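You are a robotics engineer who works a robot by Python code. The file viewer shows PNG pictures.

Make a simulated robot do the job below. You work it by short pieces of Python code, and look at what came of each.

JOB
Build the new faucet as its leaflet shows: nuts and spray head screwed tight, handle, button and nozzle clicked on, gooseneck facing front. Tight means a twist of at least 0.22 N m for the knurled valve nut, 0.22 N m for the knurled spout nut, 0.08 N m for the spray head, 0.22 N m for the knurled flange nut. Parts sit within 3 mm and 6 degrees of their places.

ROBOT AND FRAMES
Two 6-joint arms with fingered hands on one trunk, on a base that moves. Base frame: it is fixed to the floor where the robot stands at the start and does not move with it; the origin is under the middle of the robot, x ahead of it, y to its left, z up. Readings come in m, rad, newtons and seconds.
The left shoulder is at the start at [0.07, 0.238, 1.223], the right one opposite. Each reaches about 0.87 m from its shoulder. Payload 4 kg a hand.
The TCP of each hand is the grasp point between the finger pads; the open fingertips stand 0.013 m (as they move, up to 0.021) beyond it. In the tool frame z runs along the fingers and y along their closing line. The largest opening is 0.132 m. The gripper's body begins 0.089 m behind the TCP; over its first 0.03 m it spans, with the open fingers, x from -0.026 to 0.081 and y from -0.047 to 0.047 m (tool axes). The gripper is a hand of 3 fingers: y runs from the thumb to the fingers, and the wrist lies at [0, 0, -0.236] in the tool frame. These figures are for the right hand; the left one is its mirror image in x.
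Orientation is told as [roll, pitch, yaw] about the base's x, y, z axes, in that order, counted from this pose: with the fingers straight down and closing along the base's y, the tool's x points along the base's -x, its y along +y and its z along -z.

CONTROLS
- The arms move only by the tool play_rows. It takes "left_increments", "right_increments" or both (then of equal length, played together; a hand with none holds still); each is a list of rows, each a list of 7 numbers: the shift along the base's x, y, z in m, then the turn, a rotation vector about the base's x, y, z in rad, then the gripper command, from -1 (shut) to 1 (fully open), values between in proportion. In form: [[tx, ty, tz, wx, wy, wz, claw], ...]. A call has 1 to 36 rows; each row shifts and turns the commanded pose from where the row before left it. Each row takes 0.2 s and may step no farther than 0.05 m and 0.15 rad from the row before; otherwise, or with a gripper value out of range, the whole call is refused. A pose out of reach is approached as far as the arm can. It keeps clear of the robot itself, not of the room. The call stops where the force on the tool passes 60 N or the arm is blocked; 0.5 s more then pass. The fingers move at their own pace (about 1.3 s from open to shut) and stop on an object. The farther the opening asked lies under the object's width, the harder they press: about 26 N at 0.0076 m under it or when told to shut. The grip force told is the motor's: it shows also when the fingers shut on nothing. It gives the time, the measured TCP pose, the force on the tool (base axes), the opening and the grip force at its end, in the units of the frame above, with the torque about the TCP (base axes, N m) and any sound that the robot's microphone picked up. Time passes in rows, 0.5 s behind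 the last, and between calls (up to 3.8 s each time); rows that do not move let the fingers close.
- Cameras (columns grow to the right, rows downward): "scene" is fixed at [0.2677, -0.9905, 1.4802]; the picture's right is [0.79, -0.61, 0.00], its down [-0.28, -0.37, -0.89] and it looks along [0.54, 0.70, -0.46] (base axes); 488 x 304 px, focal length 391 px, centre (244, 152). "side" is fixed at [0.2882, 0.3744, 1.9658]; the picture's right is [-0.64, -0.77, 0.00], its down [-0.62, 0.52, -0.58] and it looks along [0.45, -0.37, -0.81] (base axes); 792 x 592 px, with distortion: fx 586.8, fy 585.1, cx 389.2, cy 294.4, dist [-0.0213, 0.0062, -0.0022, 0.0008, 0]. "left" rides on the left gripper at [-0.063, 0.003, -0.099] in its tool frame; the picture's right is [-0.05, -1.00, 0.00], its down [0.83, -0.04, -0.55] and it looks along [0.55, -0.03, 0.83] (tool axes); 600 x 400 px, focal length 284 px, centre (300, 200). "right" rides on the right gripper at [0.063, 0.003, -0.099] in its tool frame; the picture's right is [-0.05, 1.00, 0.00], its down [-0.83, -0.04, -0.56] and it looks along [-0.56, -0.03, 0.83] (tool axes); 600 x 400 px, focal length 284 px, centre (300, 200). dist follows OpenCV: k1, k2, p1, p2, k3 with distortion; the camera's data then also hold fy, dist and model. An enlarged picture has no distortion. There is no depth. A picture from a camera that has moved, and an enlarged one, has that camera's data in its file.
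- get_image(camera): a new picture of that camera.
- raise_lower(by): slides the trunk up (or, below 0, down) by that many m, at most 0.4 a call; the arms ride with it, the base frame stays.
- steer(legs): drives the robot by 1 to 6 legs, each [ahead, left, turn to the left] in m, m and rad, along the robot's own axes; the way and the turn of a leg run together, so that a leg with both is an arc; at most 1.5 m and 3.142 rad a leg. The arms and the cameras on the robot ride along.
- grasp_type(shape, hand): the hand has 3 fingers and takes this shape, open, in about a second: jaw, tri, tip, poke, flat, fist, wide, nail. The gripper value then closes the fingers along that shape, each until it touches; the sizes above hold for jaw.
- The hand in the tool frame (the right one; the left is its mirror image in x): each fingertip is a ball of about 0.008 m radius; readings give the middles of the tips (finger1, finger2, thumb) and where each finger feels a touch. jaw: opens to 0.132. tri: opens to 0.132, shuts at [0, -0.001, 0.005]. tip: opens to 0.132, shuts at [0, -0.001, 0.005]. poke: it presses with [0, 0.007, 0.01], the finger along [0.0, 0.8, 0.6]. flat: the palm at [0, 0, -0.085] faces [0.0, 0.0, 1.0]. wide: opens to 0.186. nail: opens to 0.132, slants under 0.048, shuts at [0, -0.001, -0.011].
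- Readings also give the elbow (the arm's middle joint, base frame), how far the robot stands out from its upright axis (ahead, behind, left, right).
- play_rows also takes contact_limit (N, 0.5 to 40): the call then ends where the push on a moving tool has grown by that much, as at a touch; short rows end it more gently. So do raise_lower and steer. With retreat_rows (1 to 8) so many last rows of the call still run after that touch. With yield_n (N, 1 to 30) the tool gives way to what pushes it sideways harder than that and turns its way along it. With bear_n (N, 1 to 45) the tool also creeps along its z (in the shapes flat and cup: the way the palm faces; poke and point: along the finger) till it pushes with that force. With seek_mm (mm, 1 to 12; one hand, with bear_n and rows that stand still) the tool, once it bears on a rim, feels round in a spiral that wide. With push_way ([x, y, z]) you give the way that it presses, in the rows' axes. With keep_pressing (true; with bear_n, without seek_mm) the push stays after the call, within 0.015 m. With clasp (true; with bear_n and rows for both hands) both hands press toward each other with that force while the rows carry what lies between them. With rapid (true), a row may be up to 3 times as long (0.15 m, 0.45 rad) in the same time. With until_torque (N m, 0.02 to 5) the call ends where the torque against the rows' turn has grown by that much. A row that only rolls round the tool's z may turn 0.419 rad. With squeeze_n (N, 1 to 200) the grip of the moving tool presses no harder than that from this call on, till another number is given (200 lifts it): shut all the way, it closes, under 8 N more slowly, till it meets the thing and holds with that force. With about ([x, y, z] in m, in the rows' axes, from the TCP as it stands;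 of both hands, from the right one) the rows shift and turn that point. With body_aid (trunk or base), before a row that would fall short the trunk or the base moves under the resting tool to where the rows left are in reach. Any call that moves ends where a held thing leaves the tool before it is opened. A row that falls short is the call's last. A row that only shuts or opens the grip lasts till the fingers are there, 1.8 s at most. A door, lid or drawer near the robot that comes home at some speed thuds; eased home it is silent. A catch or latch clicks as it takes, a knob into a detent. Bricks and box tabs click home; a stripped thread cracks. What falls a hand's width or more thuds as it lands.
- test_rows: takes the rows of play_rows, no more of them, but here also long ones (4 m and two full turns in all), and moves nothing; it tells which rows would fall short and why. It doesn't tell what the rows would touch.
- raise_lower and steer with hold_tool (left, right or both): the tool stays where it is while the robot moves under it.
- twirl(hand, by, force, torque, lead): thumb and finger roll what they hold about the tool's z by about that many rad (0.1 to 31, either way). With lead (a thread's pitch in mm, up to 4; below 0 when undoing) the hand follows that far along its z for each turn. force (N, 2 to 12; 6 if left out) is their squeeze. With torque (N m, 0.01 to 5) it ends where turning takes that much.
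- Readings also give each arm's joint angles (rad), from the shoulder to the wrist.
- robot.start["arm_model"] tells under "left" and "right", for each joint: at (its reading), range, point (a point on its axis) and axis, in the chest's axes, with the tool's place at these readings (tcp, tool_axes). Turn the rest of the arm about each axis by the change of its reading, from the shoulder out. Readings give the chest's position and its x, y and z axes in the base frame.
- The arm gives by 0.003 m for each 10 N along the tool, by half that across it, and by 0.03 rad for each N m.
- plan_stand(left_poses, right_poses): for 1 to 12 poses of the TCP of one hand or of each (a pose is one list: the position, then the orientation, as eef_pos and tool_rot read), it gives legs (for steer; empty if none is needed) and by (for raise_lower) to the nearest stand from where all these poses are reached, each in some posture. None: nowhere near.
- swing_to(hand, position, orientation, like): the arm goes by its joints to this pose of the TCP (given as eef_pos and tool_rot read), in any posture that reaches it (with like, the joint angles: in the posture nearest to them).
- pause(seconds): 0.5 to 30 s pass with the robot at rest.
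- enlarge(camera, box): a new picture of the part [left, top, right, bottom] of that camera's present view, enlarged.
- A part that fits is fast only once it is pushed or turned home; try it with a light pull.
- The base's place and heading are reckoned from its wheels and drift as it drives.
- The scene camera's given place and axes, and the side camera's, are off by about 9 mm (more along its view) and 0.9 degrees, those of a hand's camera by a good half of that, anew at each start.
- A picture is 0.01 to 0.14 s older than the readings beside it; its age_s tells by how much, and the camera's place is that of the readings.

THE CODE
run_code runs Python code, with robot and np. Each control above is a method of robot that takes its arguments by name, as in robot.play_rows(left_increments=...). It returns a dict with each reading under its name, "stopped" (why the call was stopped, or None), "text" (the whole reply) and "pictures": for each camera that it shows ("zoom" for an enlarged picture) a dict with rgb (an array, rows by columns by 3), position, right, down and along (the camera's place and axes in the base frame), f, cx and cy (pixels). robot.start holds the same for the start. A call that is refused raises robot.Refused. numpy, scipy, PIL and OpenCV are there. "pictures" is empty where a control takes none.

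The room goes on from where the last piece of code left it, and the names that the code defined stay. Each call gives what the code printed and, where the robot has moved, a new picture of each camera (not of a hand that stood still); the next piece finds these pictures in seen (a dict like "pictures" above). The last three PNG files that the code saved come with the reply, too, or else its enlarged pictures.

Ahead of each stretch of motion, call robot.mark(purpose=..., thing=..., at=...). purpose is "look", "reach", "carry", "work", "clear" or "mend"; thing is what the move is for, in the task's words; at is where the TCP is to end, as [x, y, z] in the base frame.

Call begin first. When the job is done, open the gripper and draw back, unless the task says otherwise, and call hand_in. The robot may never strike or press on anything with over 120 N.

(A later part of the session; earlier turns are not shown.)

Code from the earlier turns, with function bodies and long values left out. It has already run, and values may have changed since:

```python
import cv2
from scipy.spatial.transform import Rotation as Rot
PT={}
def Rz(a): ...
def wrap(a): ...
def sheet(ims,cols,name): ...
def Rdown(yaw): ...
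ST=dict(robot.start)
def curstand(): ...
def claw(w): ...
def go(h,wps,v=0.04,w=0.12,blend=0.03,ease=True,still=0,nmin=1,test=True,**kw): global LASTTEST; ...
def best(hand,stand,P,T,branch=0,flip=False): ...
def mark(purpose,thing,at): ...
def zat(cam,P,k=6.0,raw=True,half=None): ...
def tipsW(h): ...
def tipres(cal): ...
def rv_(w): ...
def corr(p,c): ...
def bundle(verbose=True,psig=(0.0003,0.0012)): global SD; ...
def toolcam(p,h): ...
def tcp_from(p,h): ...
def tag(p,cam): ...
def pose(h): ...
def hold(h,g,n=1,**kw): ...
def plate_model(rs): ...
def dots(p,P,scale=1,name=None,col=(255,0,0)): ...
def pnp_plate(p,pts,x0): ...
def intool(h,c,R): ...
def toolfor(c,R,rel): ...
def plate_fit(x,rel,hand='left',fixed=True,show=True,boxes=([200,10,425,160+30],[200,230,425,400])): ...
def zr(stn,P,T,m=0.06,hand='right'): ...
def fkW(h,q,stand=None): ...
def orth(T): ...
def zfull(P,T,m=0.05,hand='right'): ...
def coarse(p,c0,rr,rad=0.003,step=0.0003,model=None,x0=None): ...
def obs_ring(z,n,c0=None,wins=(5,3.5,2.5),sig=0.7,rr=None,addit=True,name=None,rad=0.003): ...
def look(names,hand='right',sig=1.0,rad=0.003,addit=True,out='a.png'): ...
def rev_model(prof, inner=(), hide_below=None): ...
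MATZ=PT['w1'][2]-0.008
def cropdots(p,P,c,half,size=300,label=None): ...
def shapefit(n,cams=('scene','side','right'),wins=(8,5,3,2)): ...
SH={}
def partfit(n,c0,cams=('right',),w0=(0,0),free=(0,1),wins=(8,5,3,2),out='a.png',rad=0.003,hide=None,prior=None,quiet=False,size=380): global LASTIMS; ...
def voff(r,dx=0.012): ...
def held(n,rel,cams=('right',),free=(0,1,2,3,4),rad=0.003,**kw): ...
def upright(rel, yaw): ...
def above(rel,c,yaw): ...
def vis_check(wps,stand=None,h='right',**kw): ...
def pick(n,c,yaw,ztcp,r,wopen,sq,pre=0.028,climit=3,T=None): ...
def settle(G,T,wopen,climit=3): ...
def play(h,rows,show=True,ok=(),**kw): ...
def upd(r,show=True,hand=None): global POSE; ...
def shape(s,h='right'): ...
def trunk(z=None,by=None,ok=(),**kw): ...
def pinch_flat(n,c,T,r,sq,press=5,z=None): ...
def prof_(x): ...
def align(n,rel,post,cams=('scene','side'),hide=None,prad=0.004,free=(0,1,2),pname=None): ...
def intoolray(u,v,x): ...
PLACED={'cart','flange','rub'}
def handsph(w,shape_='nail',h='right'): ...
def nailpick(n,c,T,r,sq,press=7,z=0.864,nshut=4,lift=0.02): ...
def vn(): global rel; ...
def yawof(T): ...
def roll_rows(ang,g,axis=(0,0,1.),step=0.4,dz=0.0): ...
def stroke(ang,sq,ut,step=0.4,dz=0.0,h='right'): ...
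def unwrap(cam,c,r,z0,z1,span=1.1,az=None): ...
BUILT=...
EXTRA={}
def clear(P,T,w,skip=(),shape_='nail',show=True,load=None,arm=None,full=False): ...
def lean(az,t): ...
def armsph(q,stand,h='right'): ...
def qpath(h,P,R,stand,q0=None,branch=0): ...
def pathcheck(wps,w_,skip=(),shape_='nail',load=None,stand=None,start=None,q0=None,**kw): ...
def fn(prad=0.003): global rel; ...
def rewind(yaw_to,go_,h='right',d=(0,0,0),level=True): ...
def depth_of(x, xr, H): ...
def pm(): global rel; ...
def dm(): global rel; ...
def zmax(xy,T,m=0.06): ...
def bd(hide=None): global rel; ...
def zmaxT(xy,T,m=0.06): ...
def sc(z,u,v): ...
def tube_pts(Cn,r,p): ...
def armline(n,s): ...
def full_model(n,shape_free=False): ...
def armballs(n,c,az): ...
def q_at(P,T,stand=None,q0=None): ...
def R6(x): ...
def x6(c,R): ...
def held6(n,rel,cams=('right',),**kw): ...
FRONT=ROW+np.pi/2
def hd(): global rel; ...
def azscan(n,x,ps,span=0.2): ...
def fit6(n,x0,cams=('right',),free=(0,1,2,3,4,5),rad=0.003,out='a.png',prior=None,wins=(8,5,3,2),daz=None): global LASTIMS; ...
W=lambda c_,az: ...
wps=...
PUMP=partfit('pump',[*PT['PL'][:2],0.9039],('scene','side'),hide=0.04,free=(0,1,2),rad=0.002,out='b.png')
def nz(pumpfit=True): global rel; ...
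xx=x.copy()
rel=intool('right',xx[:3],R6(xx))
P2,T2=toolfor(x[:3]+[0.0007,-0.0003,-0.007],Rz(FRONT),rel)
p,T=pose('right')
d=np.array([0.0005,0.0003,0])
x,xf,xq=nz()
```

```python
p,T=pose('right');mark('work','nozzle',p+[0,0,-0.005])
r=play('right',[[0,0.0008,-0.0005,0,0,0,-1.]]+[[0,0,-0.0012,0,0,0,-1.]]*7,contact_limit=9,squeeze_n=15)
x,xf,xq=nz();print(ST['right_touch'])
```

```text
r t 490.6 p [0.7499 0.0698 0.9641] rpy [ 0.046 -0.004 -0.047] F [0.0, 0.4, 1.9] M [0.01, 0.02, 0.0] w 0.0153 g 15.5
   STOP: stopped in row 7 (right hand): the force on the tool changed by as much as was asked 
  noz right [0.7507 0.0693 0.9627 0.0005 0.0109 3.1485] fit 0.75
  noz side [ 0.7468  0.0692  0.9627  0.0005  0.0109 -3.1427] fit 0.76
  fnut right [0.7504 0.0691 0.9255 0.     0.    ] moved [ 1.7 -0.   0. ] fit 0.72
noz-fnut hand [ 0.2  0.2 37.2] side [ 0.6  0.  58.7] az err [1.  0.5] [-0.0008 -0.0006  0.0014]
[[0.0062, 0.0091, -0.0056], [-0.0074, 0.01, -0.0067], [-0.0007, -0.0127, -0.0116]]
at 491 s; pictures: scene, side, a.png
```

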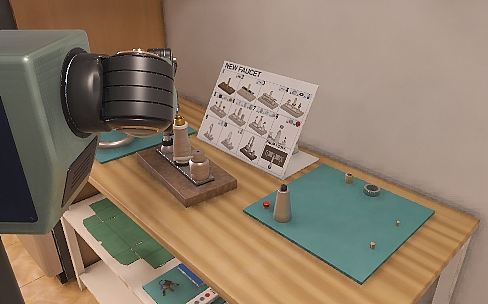

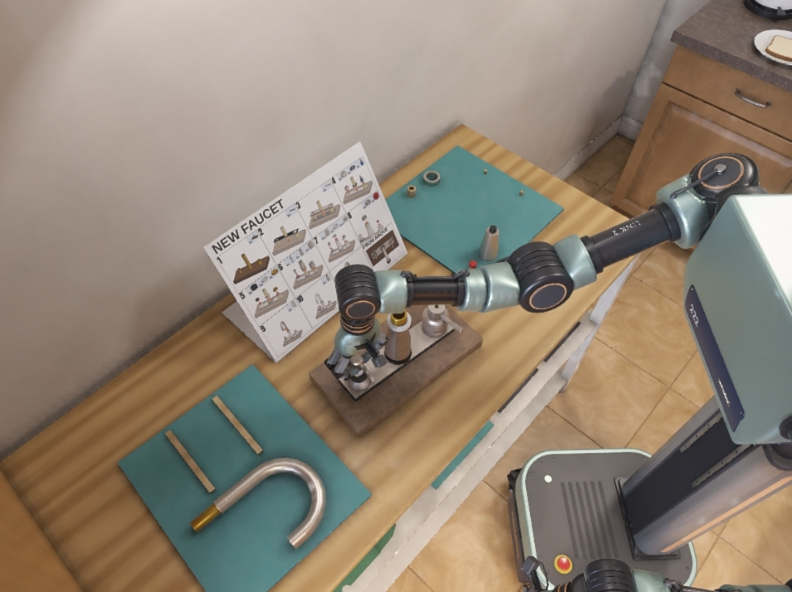

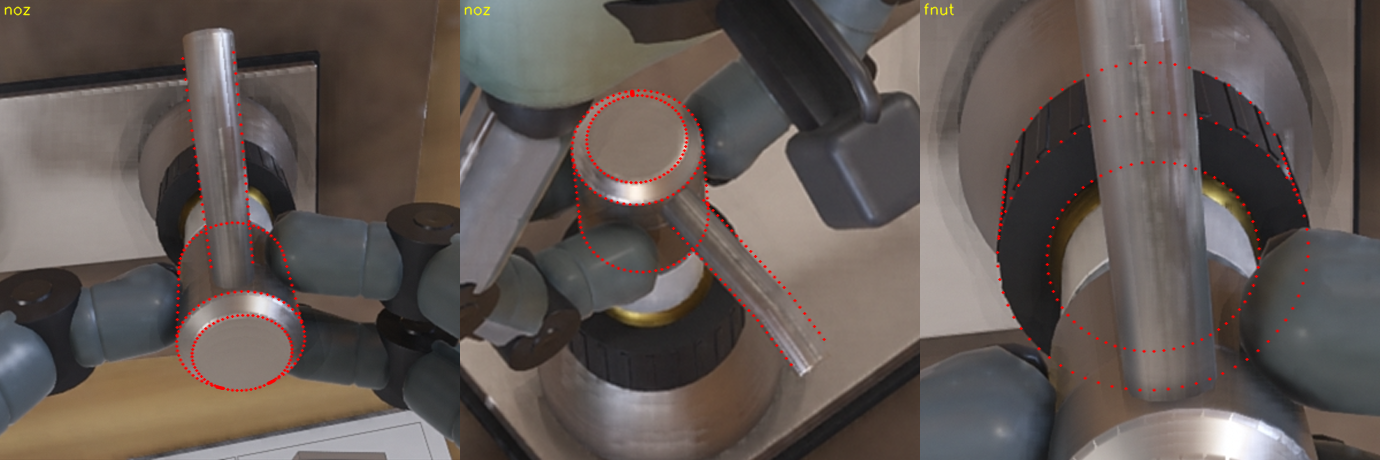

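```python
r=play('right',[[0,0,0,0,0,0,-1.]]+[[0,0,-0.0015,0,0,0,-1.]]*8,contact_limit=15,squeeze_n=20)
x,xf,xq=nz();print(ST['right_touch'],ST['right_fingertips'])
```

```text
r t 492.6 p [0.7485 0.0691 0.9594] rpy [ 0.051 -0.008 -0.047] F [-0.9, -0.2, 11.9] M [-0.05, 0.0, -0.01] w 0.0161 g 20.0
     ['heard: snap']
  noz right [ 0.7492  0.0685  0.9589  0.0012  0.0106 -3.1336] fit 0.85
  noz side [ 0.7464  0.0692  0.9589  0.0012  0.0106 -3.1476] fit 0.73
  fnut right [0.7495 0.0685 0.9255 0.     0.    ] moved [ 0.7 -0.6  0. ] fit 0.75
noz-fnut hand [-0.3  0.  33.4] side [ 0.2 -0.  54.9] az err [1.  0.2] [-0.0008 -0.0007  0.0005]
[[0.0062, 0.0085, -0.0059], [-0.007, 0.0098, -0.0066], [-0.0012, -0.0117, -0.0077]] [[0.0121, 0.0141, -0.0126], [-0.0114, 0.0144, -0.0117], [0.0003, -0.0184, -0.0129]]
at 493 s; pictures: scene, right, side, a.png
```

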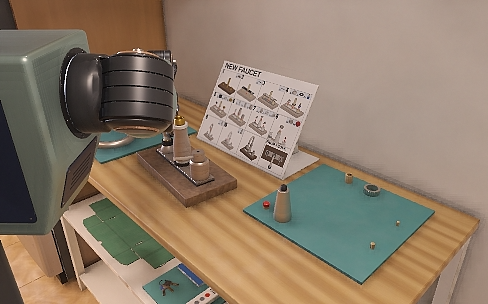

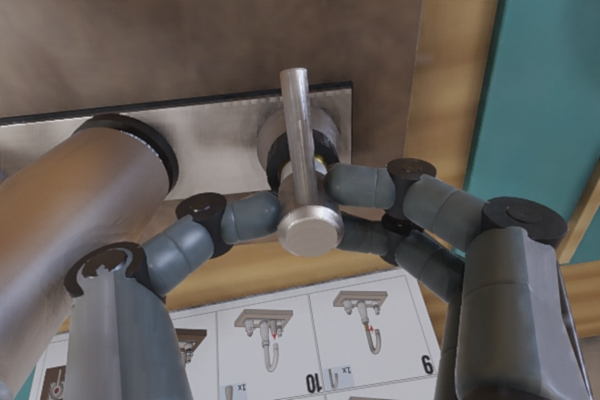

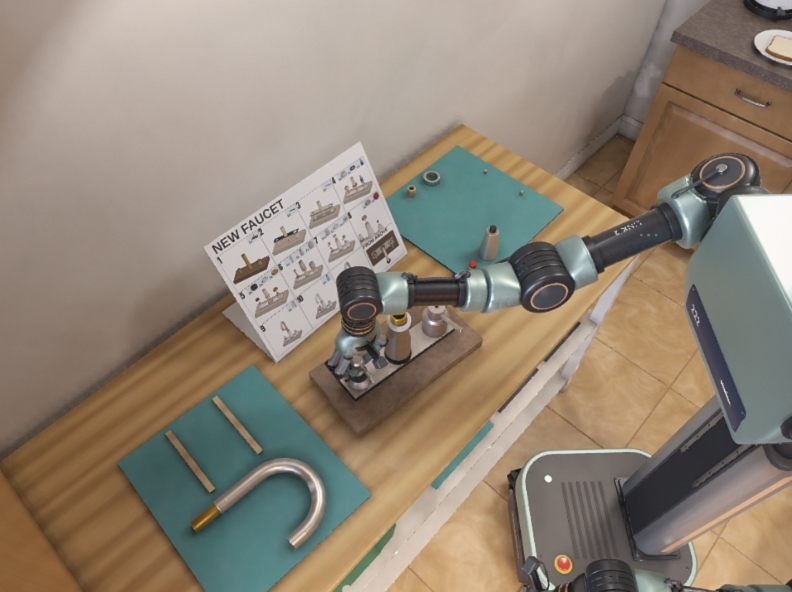

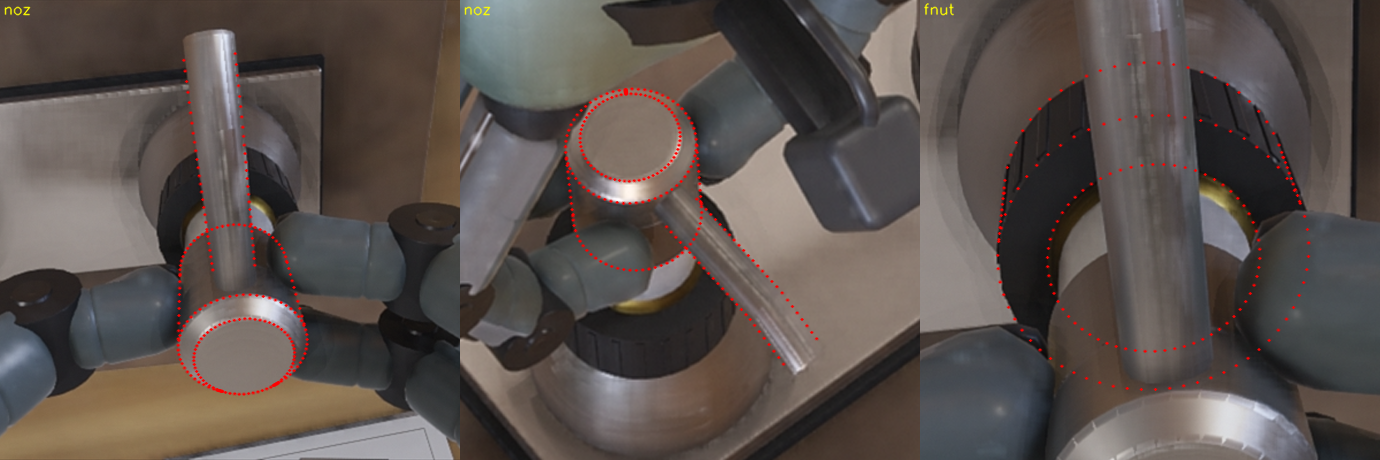

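```python
NOZ=xf.copy();p,T=pose('right');mark('clear','nozzle',[p[0],p[1],1.015])
play('right',[[0,0,0.003,0,0,0,-1.],[0,0,0,0,0,0,claw(0.036)]])
BUILT['PL']=(np.array([*PT['PL'][:2],0.903]),np.array([[.024,0],[.018,.022],[.018,.039],[.012,.039],[.012,.085]]))
EXTRA['SPOUT']=armballs('noz',NOZ[:3],FRONT)
c=SH['snut'][0][:3].copy();S0=curstand()[:3]
for zt in(1.12,1.16,1.2,1.3):
    print(zt,[(t,round(best('right',(*S0,zt),np.array([c[0],c[1],0.879])+lean(0.04,t)@Rdown(0.04)@[0,0,0.011],lean(0.04,t)@Rdown(0.04)),2)) for t in(0.06,0.08,0.1,0.12,0.16,0.22,0.26)])
x,rel=held6('noz',intool('right',x[:3],R6(x)))
```

```text
r t 494.1 p [0.7477 0.0687 0.954 ] rpy [ 0.047 -0.004 -0.047] F [-0.1, 0.1, 0.8] M [-0.01, 0.02, -0.01] w 0.0339 g 0.0
1.12 [(0.06, np.float64(0.12)), (0.08, np.float64(0.2)), (0.1, np.float64(0.28)), (0.12, np.float64(0.28)), (0.16, np.float64(0.29)), (0.22, np.float64(0.32)), (0.26, np.float64(0.35))]
1.16 [(0.06, np.float64(0.06)), (0.08, np.float64(0.16)), (0.1, np.float64(0.24)), (0.12, np.float64(0.3)), (0.16, np.float64(0.37)), (0.22, np.float64(0.41)), (0.26, np.float64(0.44))]
1.2 [(0.06, -1), (0.08, np.float64(0.05)), (0.1, np.float64(0.15)), (0.12, np.float64(0.23)), (0.16, np.float64(0.35)), (0.22, np.float64(0.49)), (0.26, np.float64(0.53))]
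1.3 [(0.06, -1), (0.08, -1), (0.1, -1), (0.12, -1), (0.16, -1), (0.22, np.float64(0.17)), (0.26, np.float64(0.29))]
  noz right [ 0.7481  0.0681  0.9585  0.0011  0.008  -3.1386] fit 0.84
at 494 s; pictures: scene, right, side, a.png
```

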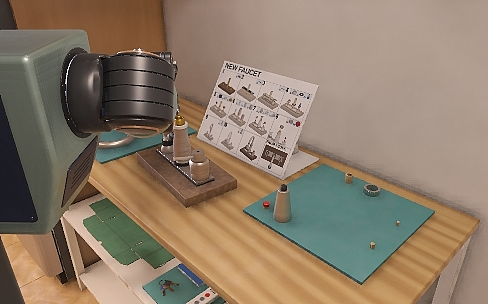

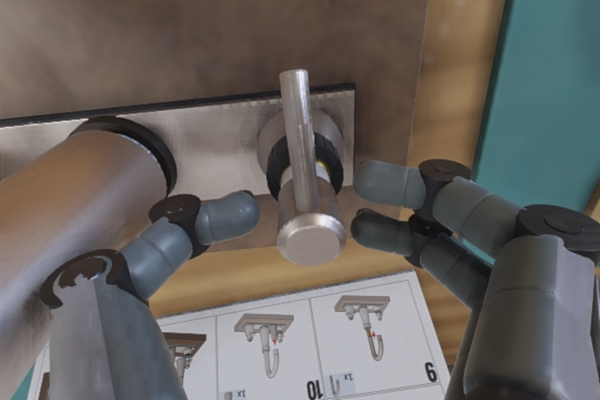

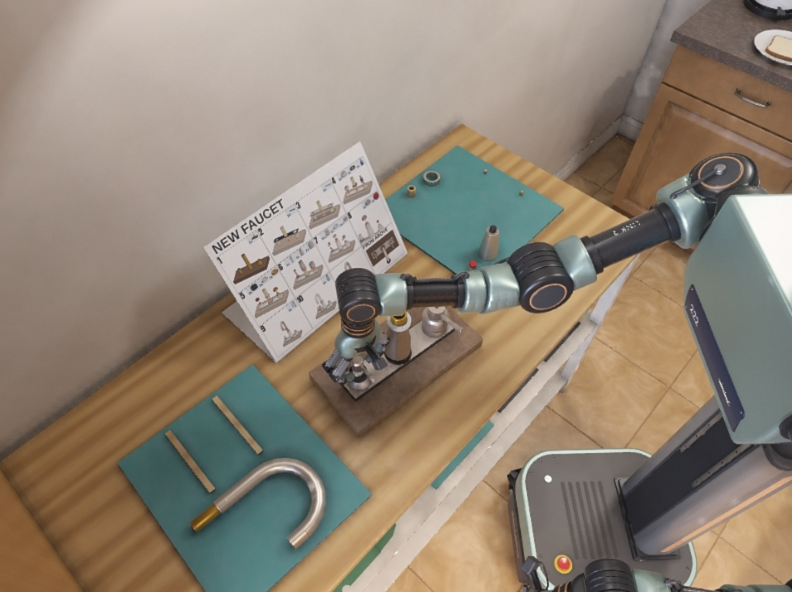

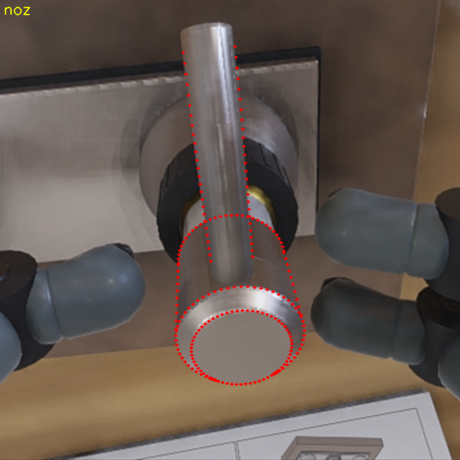

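```python
BUILT['holder']=(np.array([1.106,-0.3825,MATZ]),np.array([[.0108,0],[.0108,.026]]))
for yaw in(-0.6,-0.4,0,0.4,0.6): print(yaw,end=' ');clear([c[0],c[1],0.868],lean(0.04,0.09)@Rdown(yaw),0.05,('snut',))
TS=lean(0.04,0.09)@Rdown(0.45);want=np.array([0,0.0003,-0.0115]);g=claw(0.05)
G=np.array([c[0],c[1],MATZ+0.0105])-TS@want;print(G)
p,T=pose('right')
wps=[([p[0],p[1],1.008],T,claw(0.036)),([0.81,0.072,1.02],lean(0.9,0.17)@Rdown(0.0),claw(0.04)),([0.868,-0.015,1.015],lean(0.9,0.2)@Rdown(0.05),claw(0.045)),([0.905,-0.16,1.0],lean(0.8,0.26)@Rdown(0.15),g),([0.97,-0.35,1.01],lean(0.3,0.22)@Rdown(0.3),g),(G+[0,0,0.17],TS,g)]
rows=pathcheck(wps,0.05,v=0.04,blend=0.012)
S1=(*S0,1.168);Q,m=qpath('right',[G+[0,0,.036],G],Rot.from_matrix([TS,TS]),S1);print(m);clear(G,TS,0.05,('snut',),arm=armsph(Q[1],S1))
```

```text
-0.6 [('holder', 15), ('peg1', 81), ('leaflet', 166)]
-0.4 [('holder', 7), ('peg1', 81), ('peg2', 174)]
0 [('holder', 6), ('peg1', 90), ('leaflet', 170)]
0.4 [('holder', 4), ('peg1', 108), ('peg2', 169)]
0.6 [('holder', 11), ('peg1', 106), ('peg2', 167)]
[ 1.1131 -0.46    0.8684]
21 rows; margins [0.2, 0.19, 0.2, 0.24, 0.29, 0.23, 0.19, 0.14, 0.11, 0.09, 0.1, 0.1, 0.11, 0.14, 0.19, 0.27, 0.3, 0.28, 0.24, 0.23, 0.26, 0.23] q [ 1.04  0.91  0.    0.58  0.41 -1.7  -1.87] maxdq [0.2  0.14 0.   0.24 0.17 0.08 0.21]
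  clear PM:6 PM:5 PM:14 PM:30 PM:45 PM:48 PM:45 PM:51 PM:72 PM:95 leaflet:99 leaflet:94 leaflet:88 leaflet:83 leaflet:79 leaflet:89 leaflet:95 leaflet:102 leaflet:116 leaflet:133 holder:140 holder:144
[0.23 0.19]
[('holder', 6), ('spray', 92), ('peg1', 111)]
at 494 s; pictures: none, as the robot has not moved
```

```python
TS=lean(0.04,0.09)@Rdown(0.7);G=np.array([c[0],c[1],MATZ+0.0105])-TS@want
wps[-1]=(G+[0,0,0.17],TS,g);wps[-2]=([0.97,-0.35,1.01],lean(0.3,0.22)@Rdown(0.45),g)
rows=pathcheck(wps,0.05,v=0.04,blend=0.012)
mark('reach','knurled spout nut',G)
go('right',wps,v=0.04,blend=0.012)
trunk(1.168)
x=partfit('snut',c,('right',),rad=0.004);i1=LASTIMS
xf=fit6('noz',NOZ,('scene','side'),out=None);sheet(i1+[cv2.resize(a,(380,380)) for a in LASTIMS],3,'a.png');print(np.degrees(wrap(xf[5]-FRONT)))
```

```text
21 rows; margins [0.2, 0.19, 0.2, 0.24, 0.29, 0.23, 0.19, 0.14, 0.11, 0.09, 0.1, 0.1, 0.11, 0.14, 0.19, 0.27, 0.3, 0.28, 0.24, 0.23, 0.26, 0.23] q [ 1.05  0.91  0.    0.58  0.41 -1.7  -2.12] maxdq [0.2  0.14 0.   0.24 0.17 0.08 0.24]
  clear PM:6 PM:5 PM:14 PM:30 PM:45 PM:48 PM:45 PM:51 PM:72 PM:95 leaflet:99 leaflet:94 leaflet:88 leaflet:85 leaflet:81 leaflet:91 leaflet:100 leaflet:107 leaflet:121 holder:137 holder:140 holder:143
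r t 499.3 p [ 1.1148 -0.4604  1.0365] rpy [-0.053 -0.073  0.697] F [-0.6, 0.1, -0.1] M [-0.01, -0.01, 0.01] w 0.0494 g 0.0
r t 501.5 p [ 1.1135 -0.4602  0.9039] rpy [-0.05  -0.072  0.696] F [-0.4, -0.3, -0.3] M [-0.01, 0.04, 0.01] w 0.0494 g 0.0
  snut right [ 1.1126 -0.4604  0.8693  0.      0.    ] moved [ 0.7 -0.6  0. ] fit 0.76
  noz scene+side [ 0.7468  0.0689  0.9584  0.0049  0.005  -3.1286] fit 0.79
1.3318278762765963
at 502 s; pictures: scene, right, left, side, a.png
```

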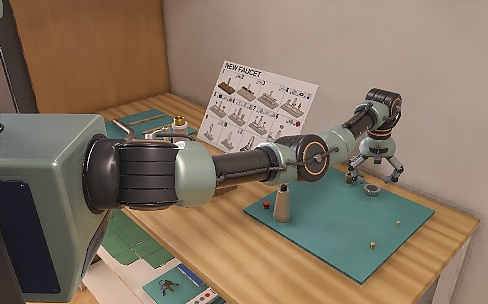

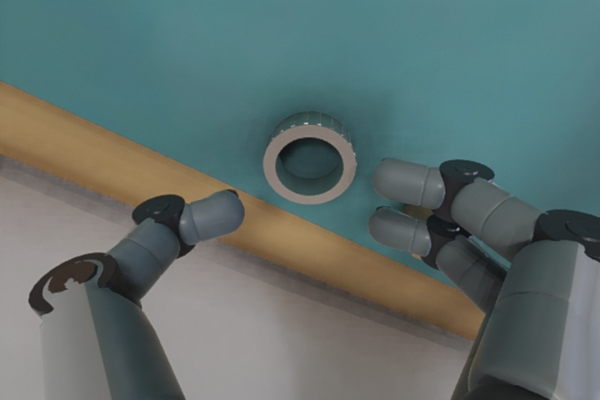

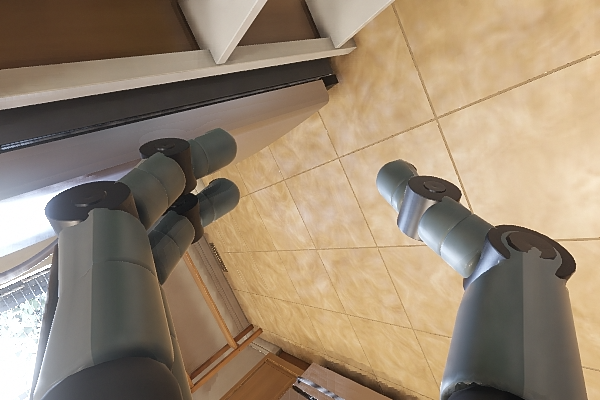

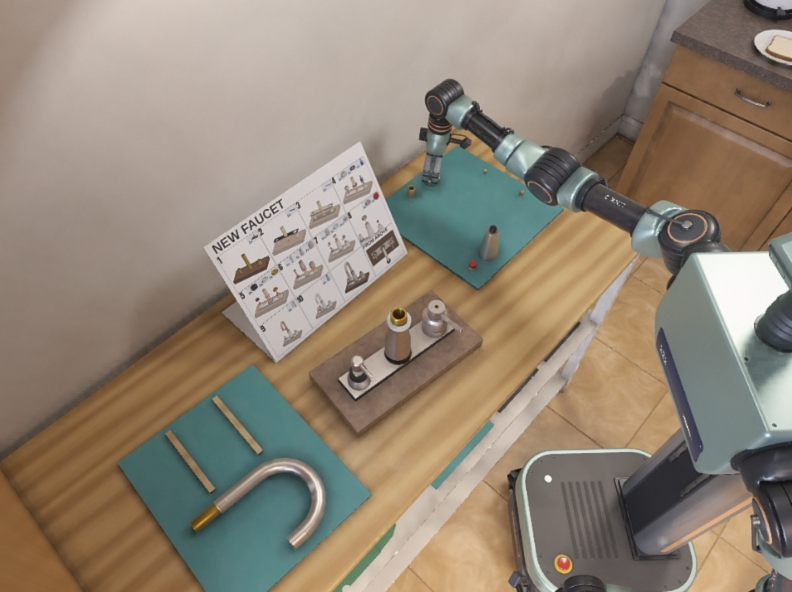

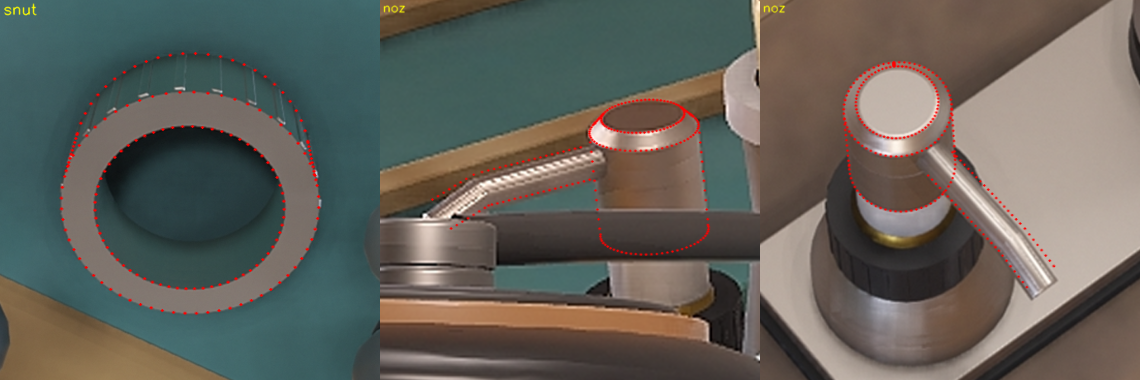

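```python
c=x[:3].copy();G=np.array([c[0],c[1],MATZ+0.0105])-TS@want;p,_=pose('right')
go('right',[([G[0],G[1],p[2]-0.010],TS),(G+[0,0,0.012],TS)],v=0.012,blend=0.002)
go('right',[(G,TS)],v=0.005,contact_limit=3.5)
x=partfit('snut',c,('right',),rad=0.003);rel=intool('right',x[:3],np.eye(3));print(intool('right',x[:3]+[0,0,.0105],np.eye(3))[0])
hold('right',-1,2,squeeze_n=14);print(ST['right_fingertips'],ST['right_touch'])
p,T=pose('right');mark('carry','knurled spout nut',[PT['PM'][0],PT['PM'][1],1.036])
go('right',[(p+[0,0,0.025],T)],v=0.01)
x,rel=held('snut',rel);print(rel[0],ST['right_touch'])
```

```text
r t 502.7 p [ 1.1132 -0.4596  0.8794] rpy [-0.057 -0.07   0.707] F [-0.1, -0.6, -0.2] M [0.0, 0.0, 0.0] w 0.0494 g 0.0
r t 504.0 p [ 1.1131 -0.4617  0.8698] rpy [-0.054 -0.069  0.699] F [-0.1, 0.0, 3.6] M [0.03, 0.08, 0.02] w 0.0494 g 0.0
  snut right [ 1.1123 -0.4603  0.8693  0.      0.    ] moved [-0.4  0.2  0. ] fit 0.74
[-0.001   0.0011 -0.0101]
r t 505.4 p [ 1.1146 -0.4619  0.8687] rpy [-0.056 -0.07   0.699] F [0.1, -0.2, 0.2] M [0.0, 0.02, -0.04] w 0.036 g 13.9
[[0.0126, 0.0262, -0.0107], [-0.0125, 0.0261, -0.011], [0.0, -0.027, -0.0126]] [[0.0084, 0.0208, -0.0083], [-0.008, 0.0212, -0.0075], [0.0005, -0.0215, -0.0131]]
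r t 506.7 p [ 1.114  -0.4636  0.8938] rpy [-0.056 -0.069  0.698] F [0.2, 0.2, -0.3] M [-0.01, 0.0, 0.01] w 0.0358 g 13.7
  snut right [ 1.1134 -0.4635  0.8956 -0.0149 -0.0098] moved [ 0.2 -1.4  2.3] fit 0.95
[ 0.0003  0.0004 -0.0019] [[0.0083, 0.0213, -0.0074], [-0.0091, 0.021, -0.0071], [-0.0002, -0.0215, -0.0131]]
at 507 s; pictures: scene, right, side, a.png
```

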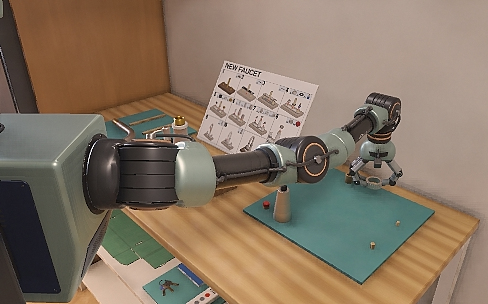

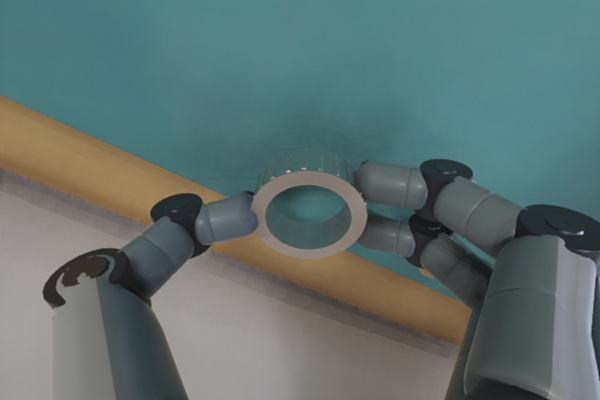

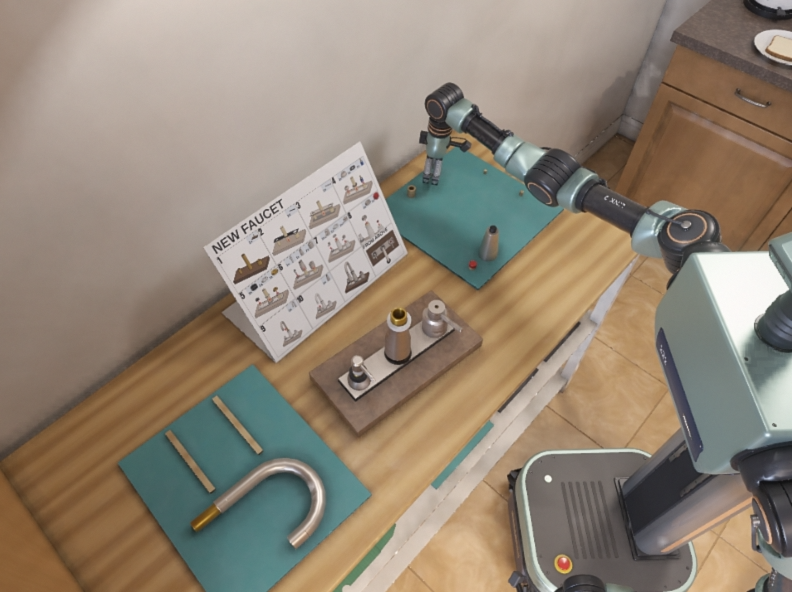

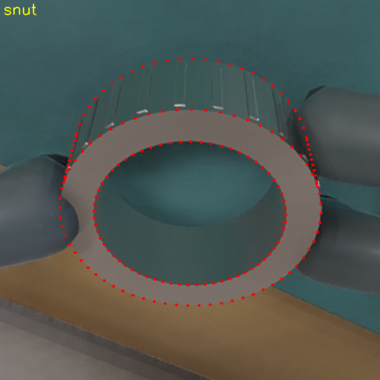

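```python
PLACED.add('snut')
trunk(1.49)
x,rel=held('snut',rel,quiet=True)
W=lambda c_,yaw:above(rel,c_,yaw)
wps=[W([0.98,-0.33,1.13],1.15),W([0.86,-0.16,1.085],1.6),W(PT['PM']+[0.012,-0.012,0.02],1.95),W(PT['PM']+[0.002,0,0.007],2.0)]
rows=pathcheck(wps,0.036,load=[[0,0,-.01,.024]],v=0.04,blend=0.01)
go('right',wps,v=0.04,blend=0.01)
eh,ef,rel=align('snut',rel,'PM')
```

```text
r t 511.1 p [ 1.114  -0.4623  1.2151] rpy [-0.057 -0.068  0.699] F [1.3, 0.1, -0.7] M [0.02, 0.02, -0.02] w 0.0358 g 14.3
17 rows; margins [0.2, 0.29, 0.26, 0.25, 0.25, 0.24, 0.23, 0.21, 0.18, 0.16, 0.15, 0.15, 0.15, 0.15, 0.16, 0.19, 0.22, 0.25] q [ 0.59 -0.12  0.    1.23 -0.06 -1.76 -2.63] maxdq [0.17 0.1  0.   0.2  0.13 0.05 0.07]
  clear leaflet:213 leaflet:200 leaflet:180 leaflet:165 leaflet:150 leaflet:138 leaflet:130 leaflet:126 leaflet:122 leaflet:128 leaflet:139 PR:135 PM:107 PM:76 PM:45 PM:14 PM:0 PM:-8
r t 515.4 p [ 0.7473 -0.0337  1.0576] rpy [-0.039 -0.064  1.999] F [-0.3, -0.9, 0.4] M [0.03, 0.03, -0.01] w 0.0356 g 13.5
  snut right [ 0.7471 -0.0341  1.059  -0.0089 -0.0122] moved [ 0.2 -0.1 -0.1] fit 0.90
  snut scene+side [ 0.7457 -0.0342  1.0592 -0.0089 -0.0122] moved [-1.4 -0.1  0.1] fit 0.87
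post in hand frame [ 1.4 -0.   0. ] fit 0.71 | part-post hand [-0.  -1.1  7.9] fixed [ 0.  -1.2  8.1] | in tool [ 0.0002  0.0002 -0.0015]
at 515 s; pictures: scene, right, left, side, a.png
```

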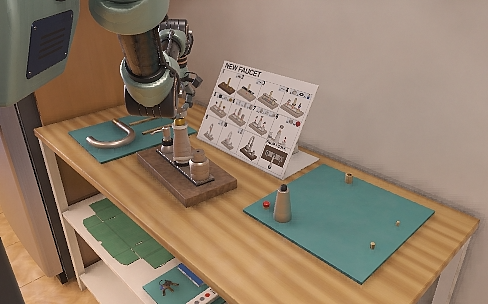

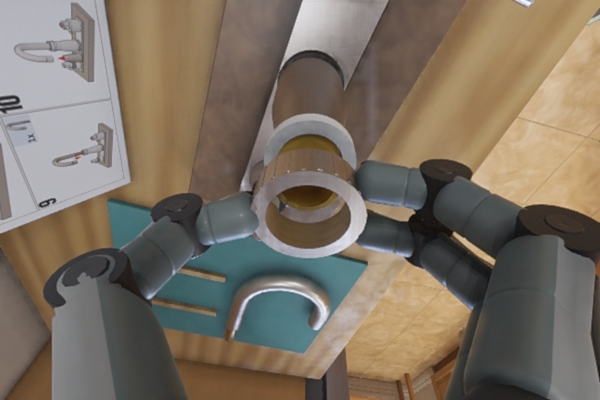

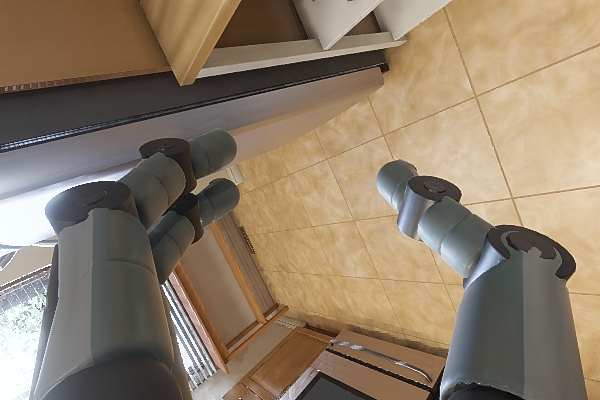

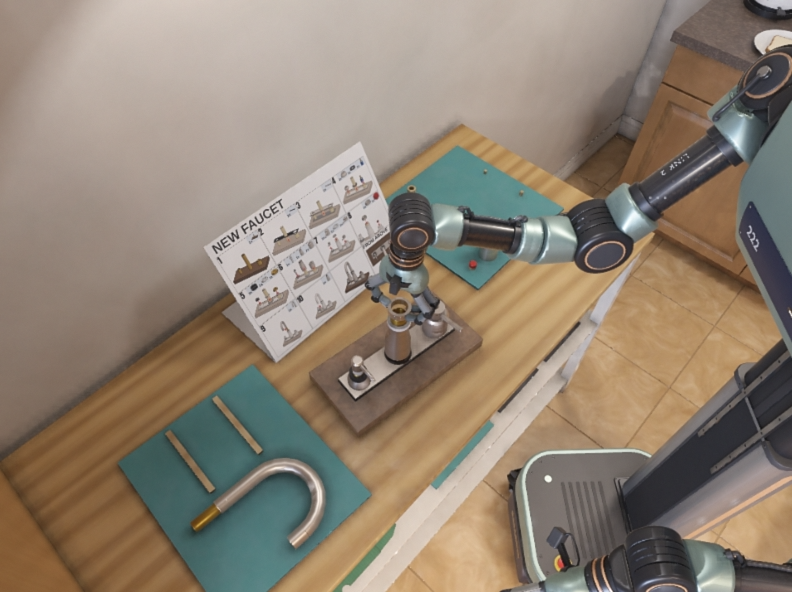

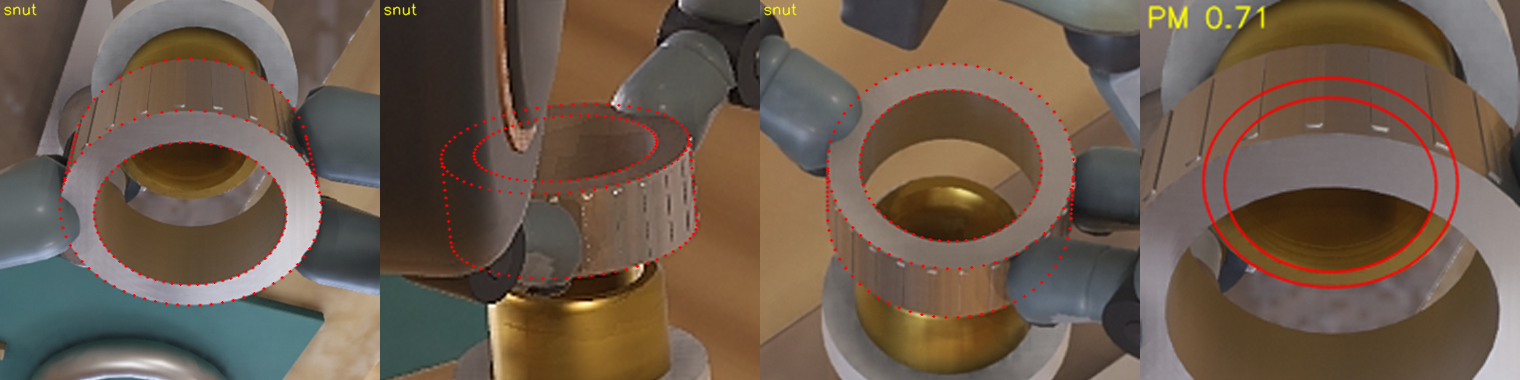

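```python
ZG1=zat('right',[0.66,0.37,0.88],half=0.13)
p,T=pose('right');P2,T2=above(rel,p+T@rel[0]+[0,0.0008,-0.004],2.0)
go('right',[(P2,T2)],v=0.004,nmin=2)
eh,ef,rel=align('snut',rel,'PM');e=(eh+ef)/2
if np.hypot(*e[:2])<1.2e-3:
    p,T=pose('right');d=np.array([-e[0]*0.6,-e[1]*0.6,0])
    r=go('right',[(p+d+[0,0,-0.001],T),(p+d+[0,0,-0.024],T)],v=0.003,blend=0.0003,contact_limit=5)
    eh,ef,rel=align('snut',rel,'PM')
```

```text
r t 516.2 p [ 0.7486 -0.0317  1.0528] rpy [-0.031 -0.078  2.006] F [0.2, 0.3, 0.1] M [0.0, 0.01, -0.02] w 0.0356 g 14.0
  snut right [ 0.7484 -0.0321  1.0542 -0.0006  0.0008] moved [ 0. -0. -0.] fit 0.92
  snut scene+side [ 0.7469 -0.0337  1.0547 -0.0006  0.0008] moved [-1.5 -1.6  0.5] fit 0.89
post in hand frame [1.8 1.4 0. ] fit 0.83 | part-post hand [ 0.9 -0.5  3.1] fixed [ 1.3 -0.7  3.6] | in tool [ 0.0002  0.0002 -0.0015]
at 516 s; pictures: scene, right, side, a.png
```

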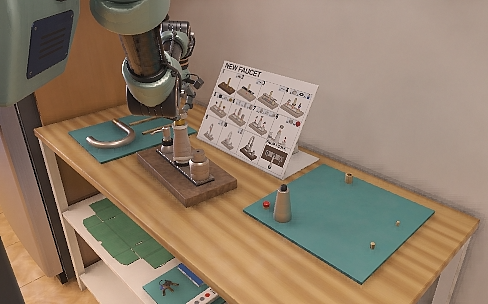

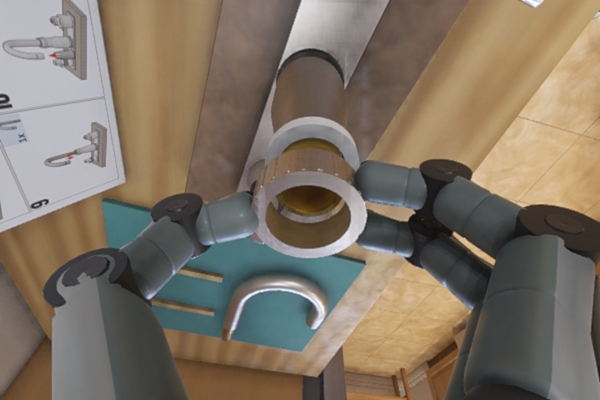

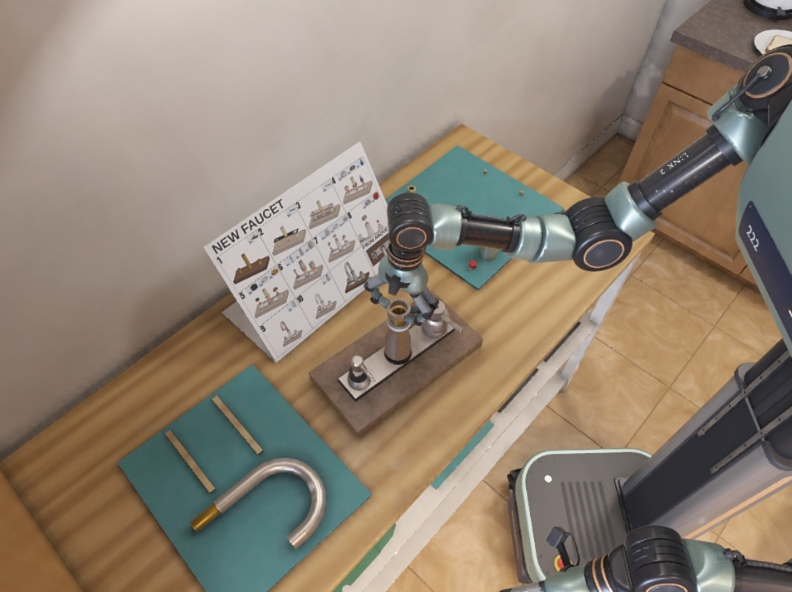

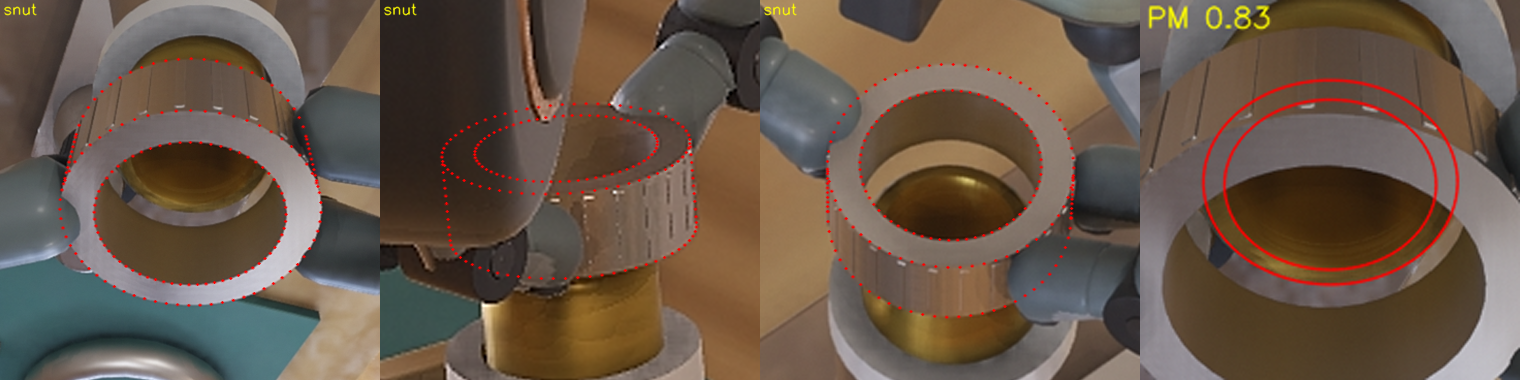

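```python
p,T=pose('right');d=np.array([-0.0008,0.0004,0])
r=go('right',[(p+d+[0,0,-0.001],T),(p+d+[0,0,-0.024],T)],v=0.003,blend=0.0003,contact_limit=5)
eh,ef,rel=align('snut',rel,'PM');print(ST['right_joint angles'])
```

```text
r t 518.6 p [ 0.746  -0.032   1.0355] rpy [-0.028 -0.078  2.009] F [-1.1, -0.2, 0.4] M [-0.02, 0.02, 0.04] w 0.0356 g 13.8
   STOP: stopped in row 10 (right hand): the force on the tool changed by as much as was asked 
  snut right [ 0.7458 -0.0325  1.037   0.0042  0.0015] moved [-0.1 -0.   0.1] fit 0.90
  snut scene+side [ 0.7457 -0.0328  1.0373  0.0042  0.0015] moved [-0.1 -0.4  0.3] fit 0.86
post in hand frame [0.2 0.2 0. ] fit 0.84 | part-post hand [ -0.1   0.3 -14.1] fixed [  0.    0.2 -13.8] | in tool [ 0.0002  0.0003 -0.0016]
[0.571, -0.091, 0.0, 1.203, -0.023, -1.709, -2.632]
at 519 s; pictures: scene, right, side, a.png
```

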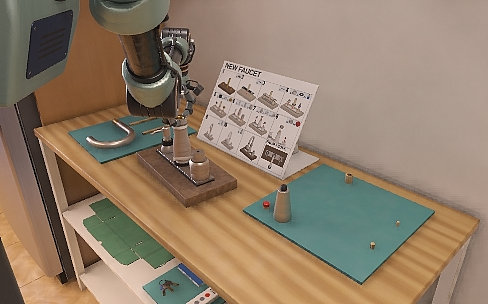

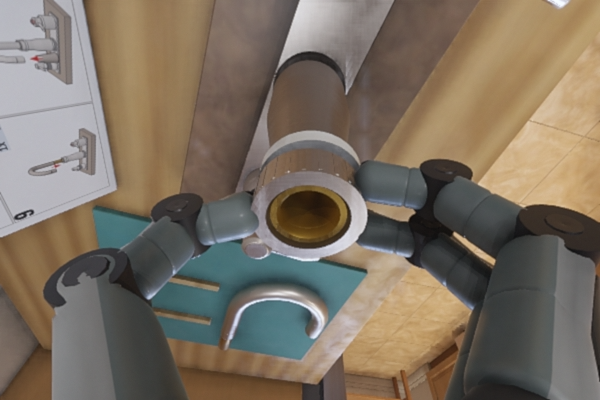

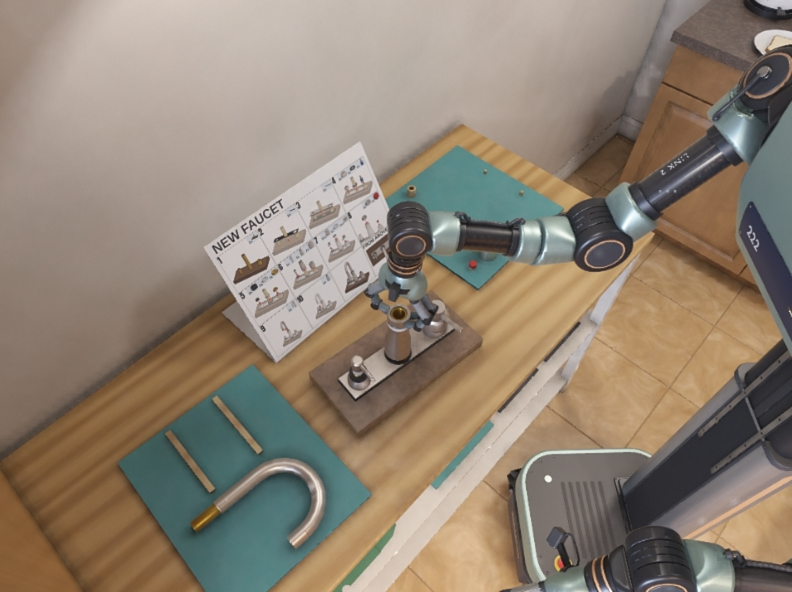

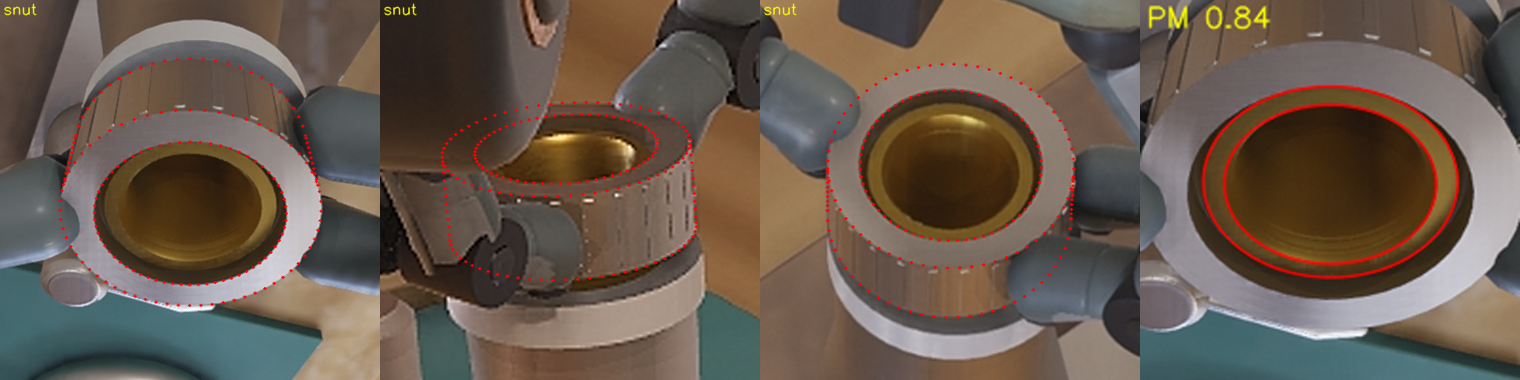

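```python
p,T=pose('right');mark('work','knurled spout nut',p+[0,0,-0.004])
def sn():
    global rel
    x,rel=held('snut',rel,rad=0.002,quiet=True);i1=LASTIMS
    xf=partfit('snut',[*PT['PM'][:2],x[2]],('scene','side'),free=(2,),rad=None,quiet=True);i2=LASTIMS
    xr,m,fr,im=obs_ring(zat('right',PT['PM'],half=0.03),'PM',c0=np.array([x[0],x[1],PT['PM'][2]]),addit=False,rad=0.002)
    sheet(i1+i2+[cv2.resize(im,(380,380))],4,'a.png');print('  base z hand %.4f fixed %.4f top over post %.2f'%(x[2],xf[2],depth_of(x,xr,0.0161)),'in tool',rel[0]);return x
t=robot.test_rows(right_increments=roll_rows(-5.2,-1,step=0.149));print(t['text'][:150])
r=stroke(5.2,12,0.15,step=0.149,dz=-0.0016)
x=sn()
```

```text
every row is in reach
right fingertips at the last pose, as now bent (base frame): [[0.759, -0.059, 1.044], [0.735, -0.057, 1.046], [0.75, -0.006, 1.0
r t 526.1 p [ 0.7473 -0.0319  1.0351] rpy [-0.029 -0.079  3.087] F [-1.4, -0.1, -0.3] M [-0.02, -0.03, 0.03] w 0.0355 g 12.2
   turned 5.21 None
  base z hand 1.0363 fixed 1.0361 top over post 1.13 in tool [ 0.0002  0.0002 -0.0012]
at 526 s; pictures: scene, right, side, a.png
```

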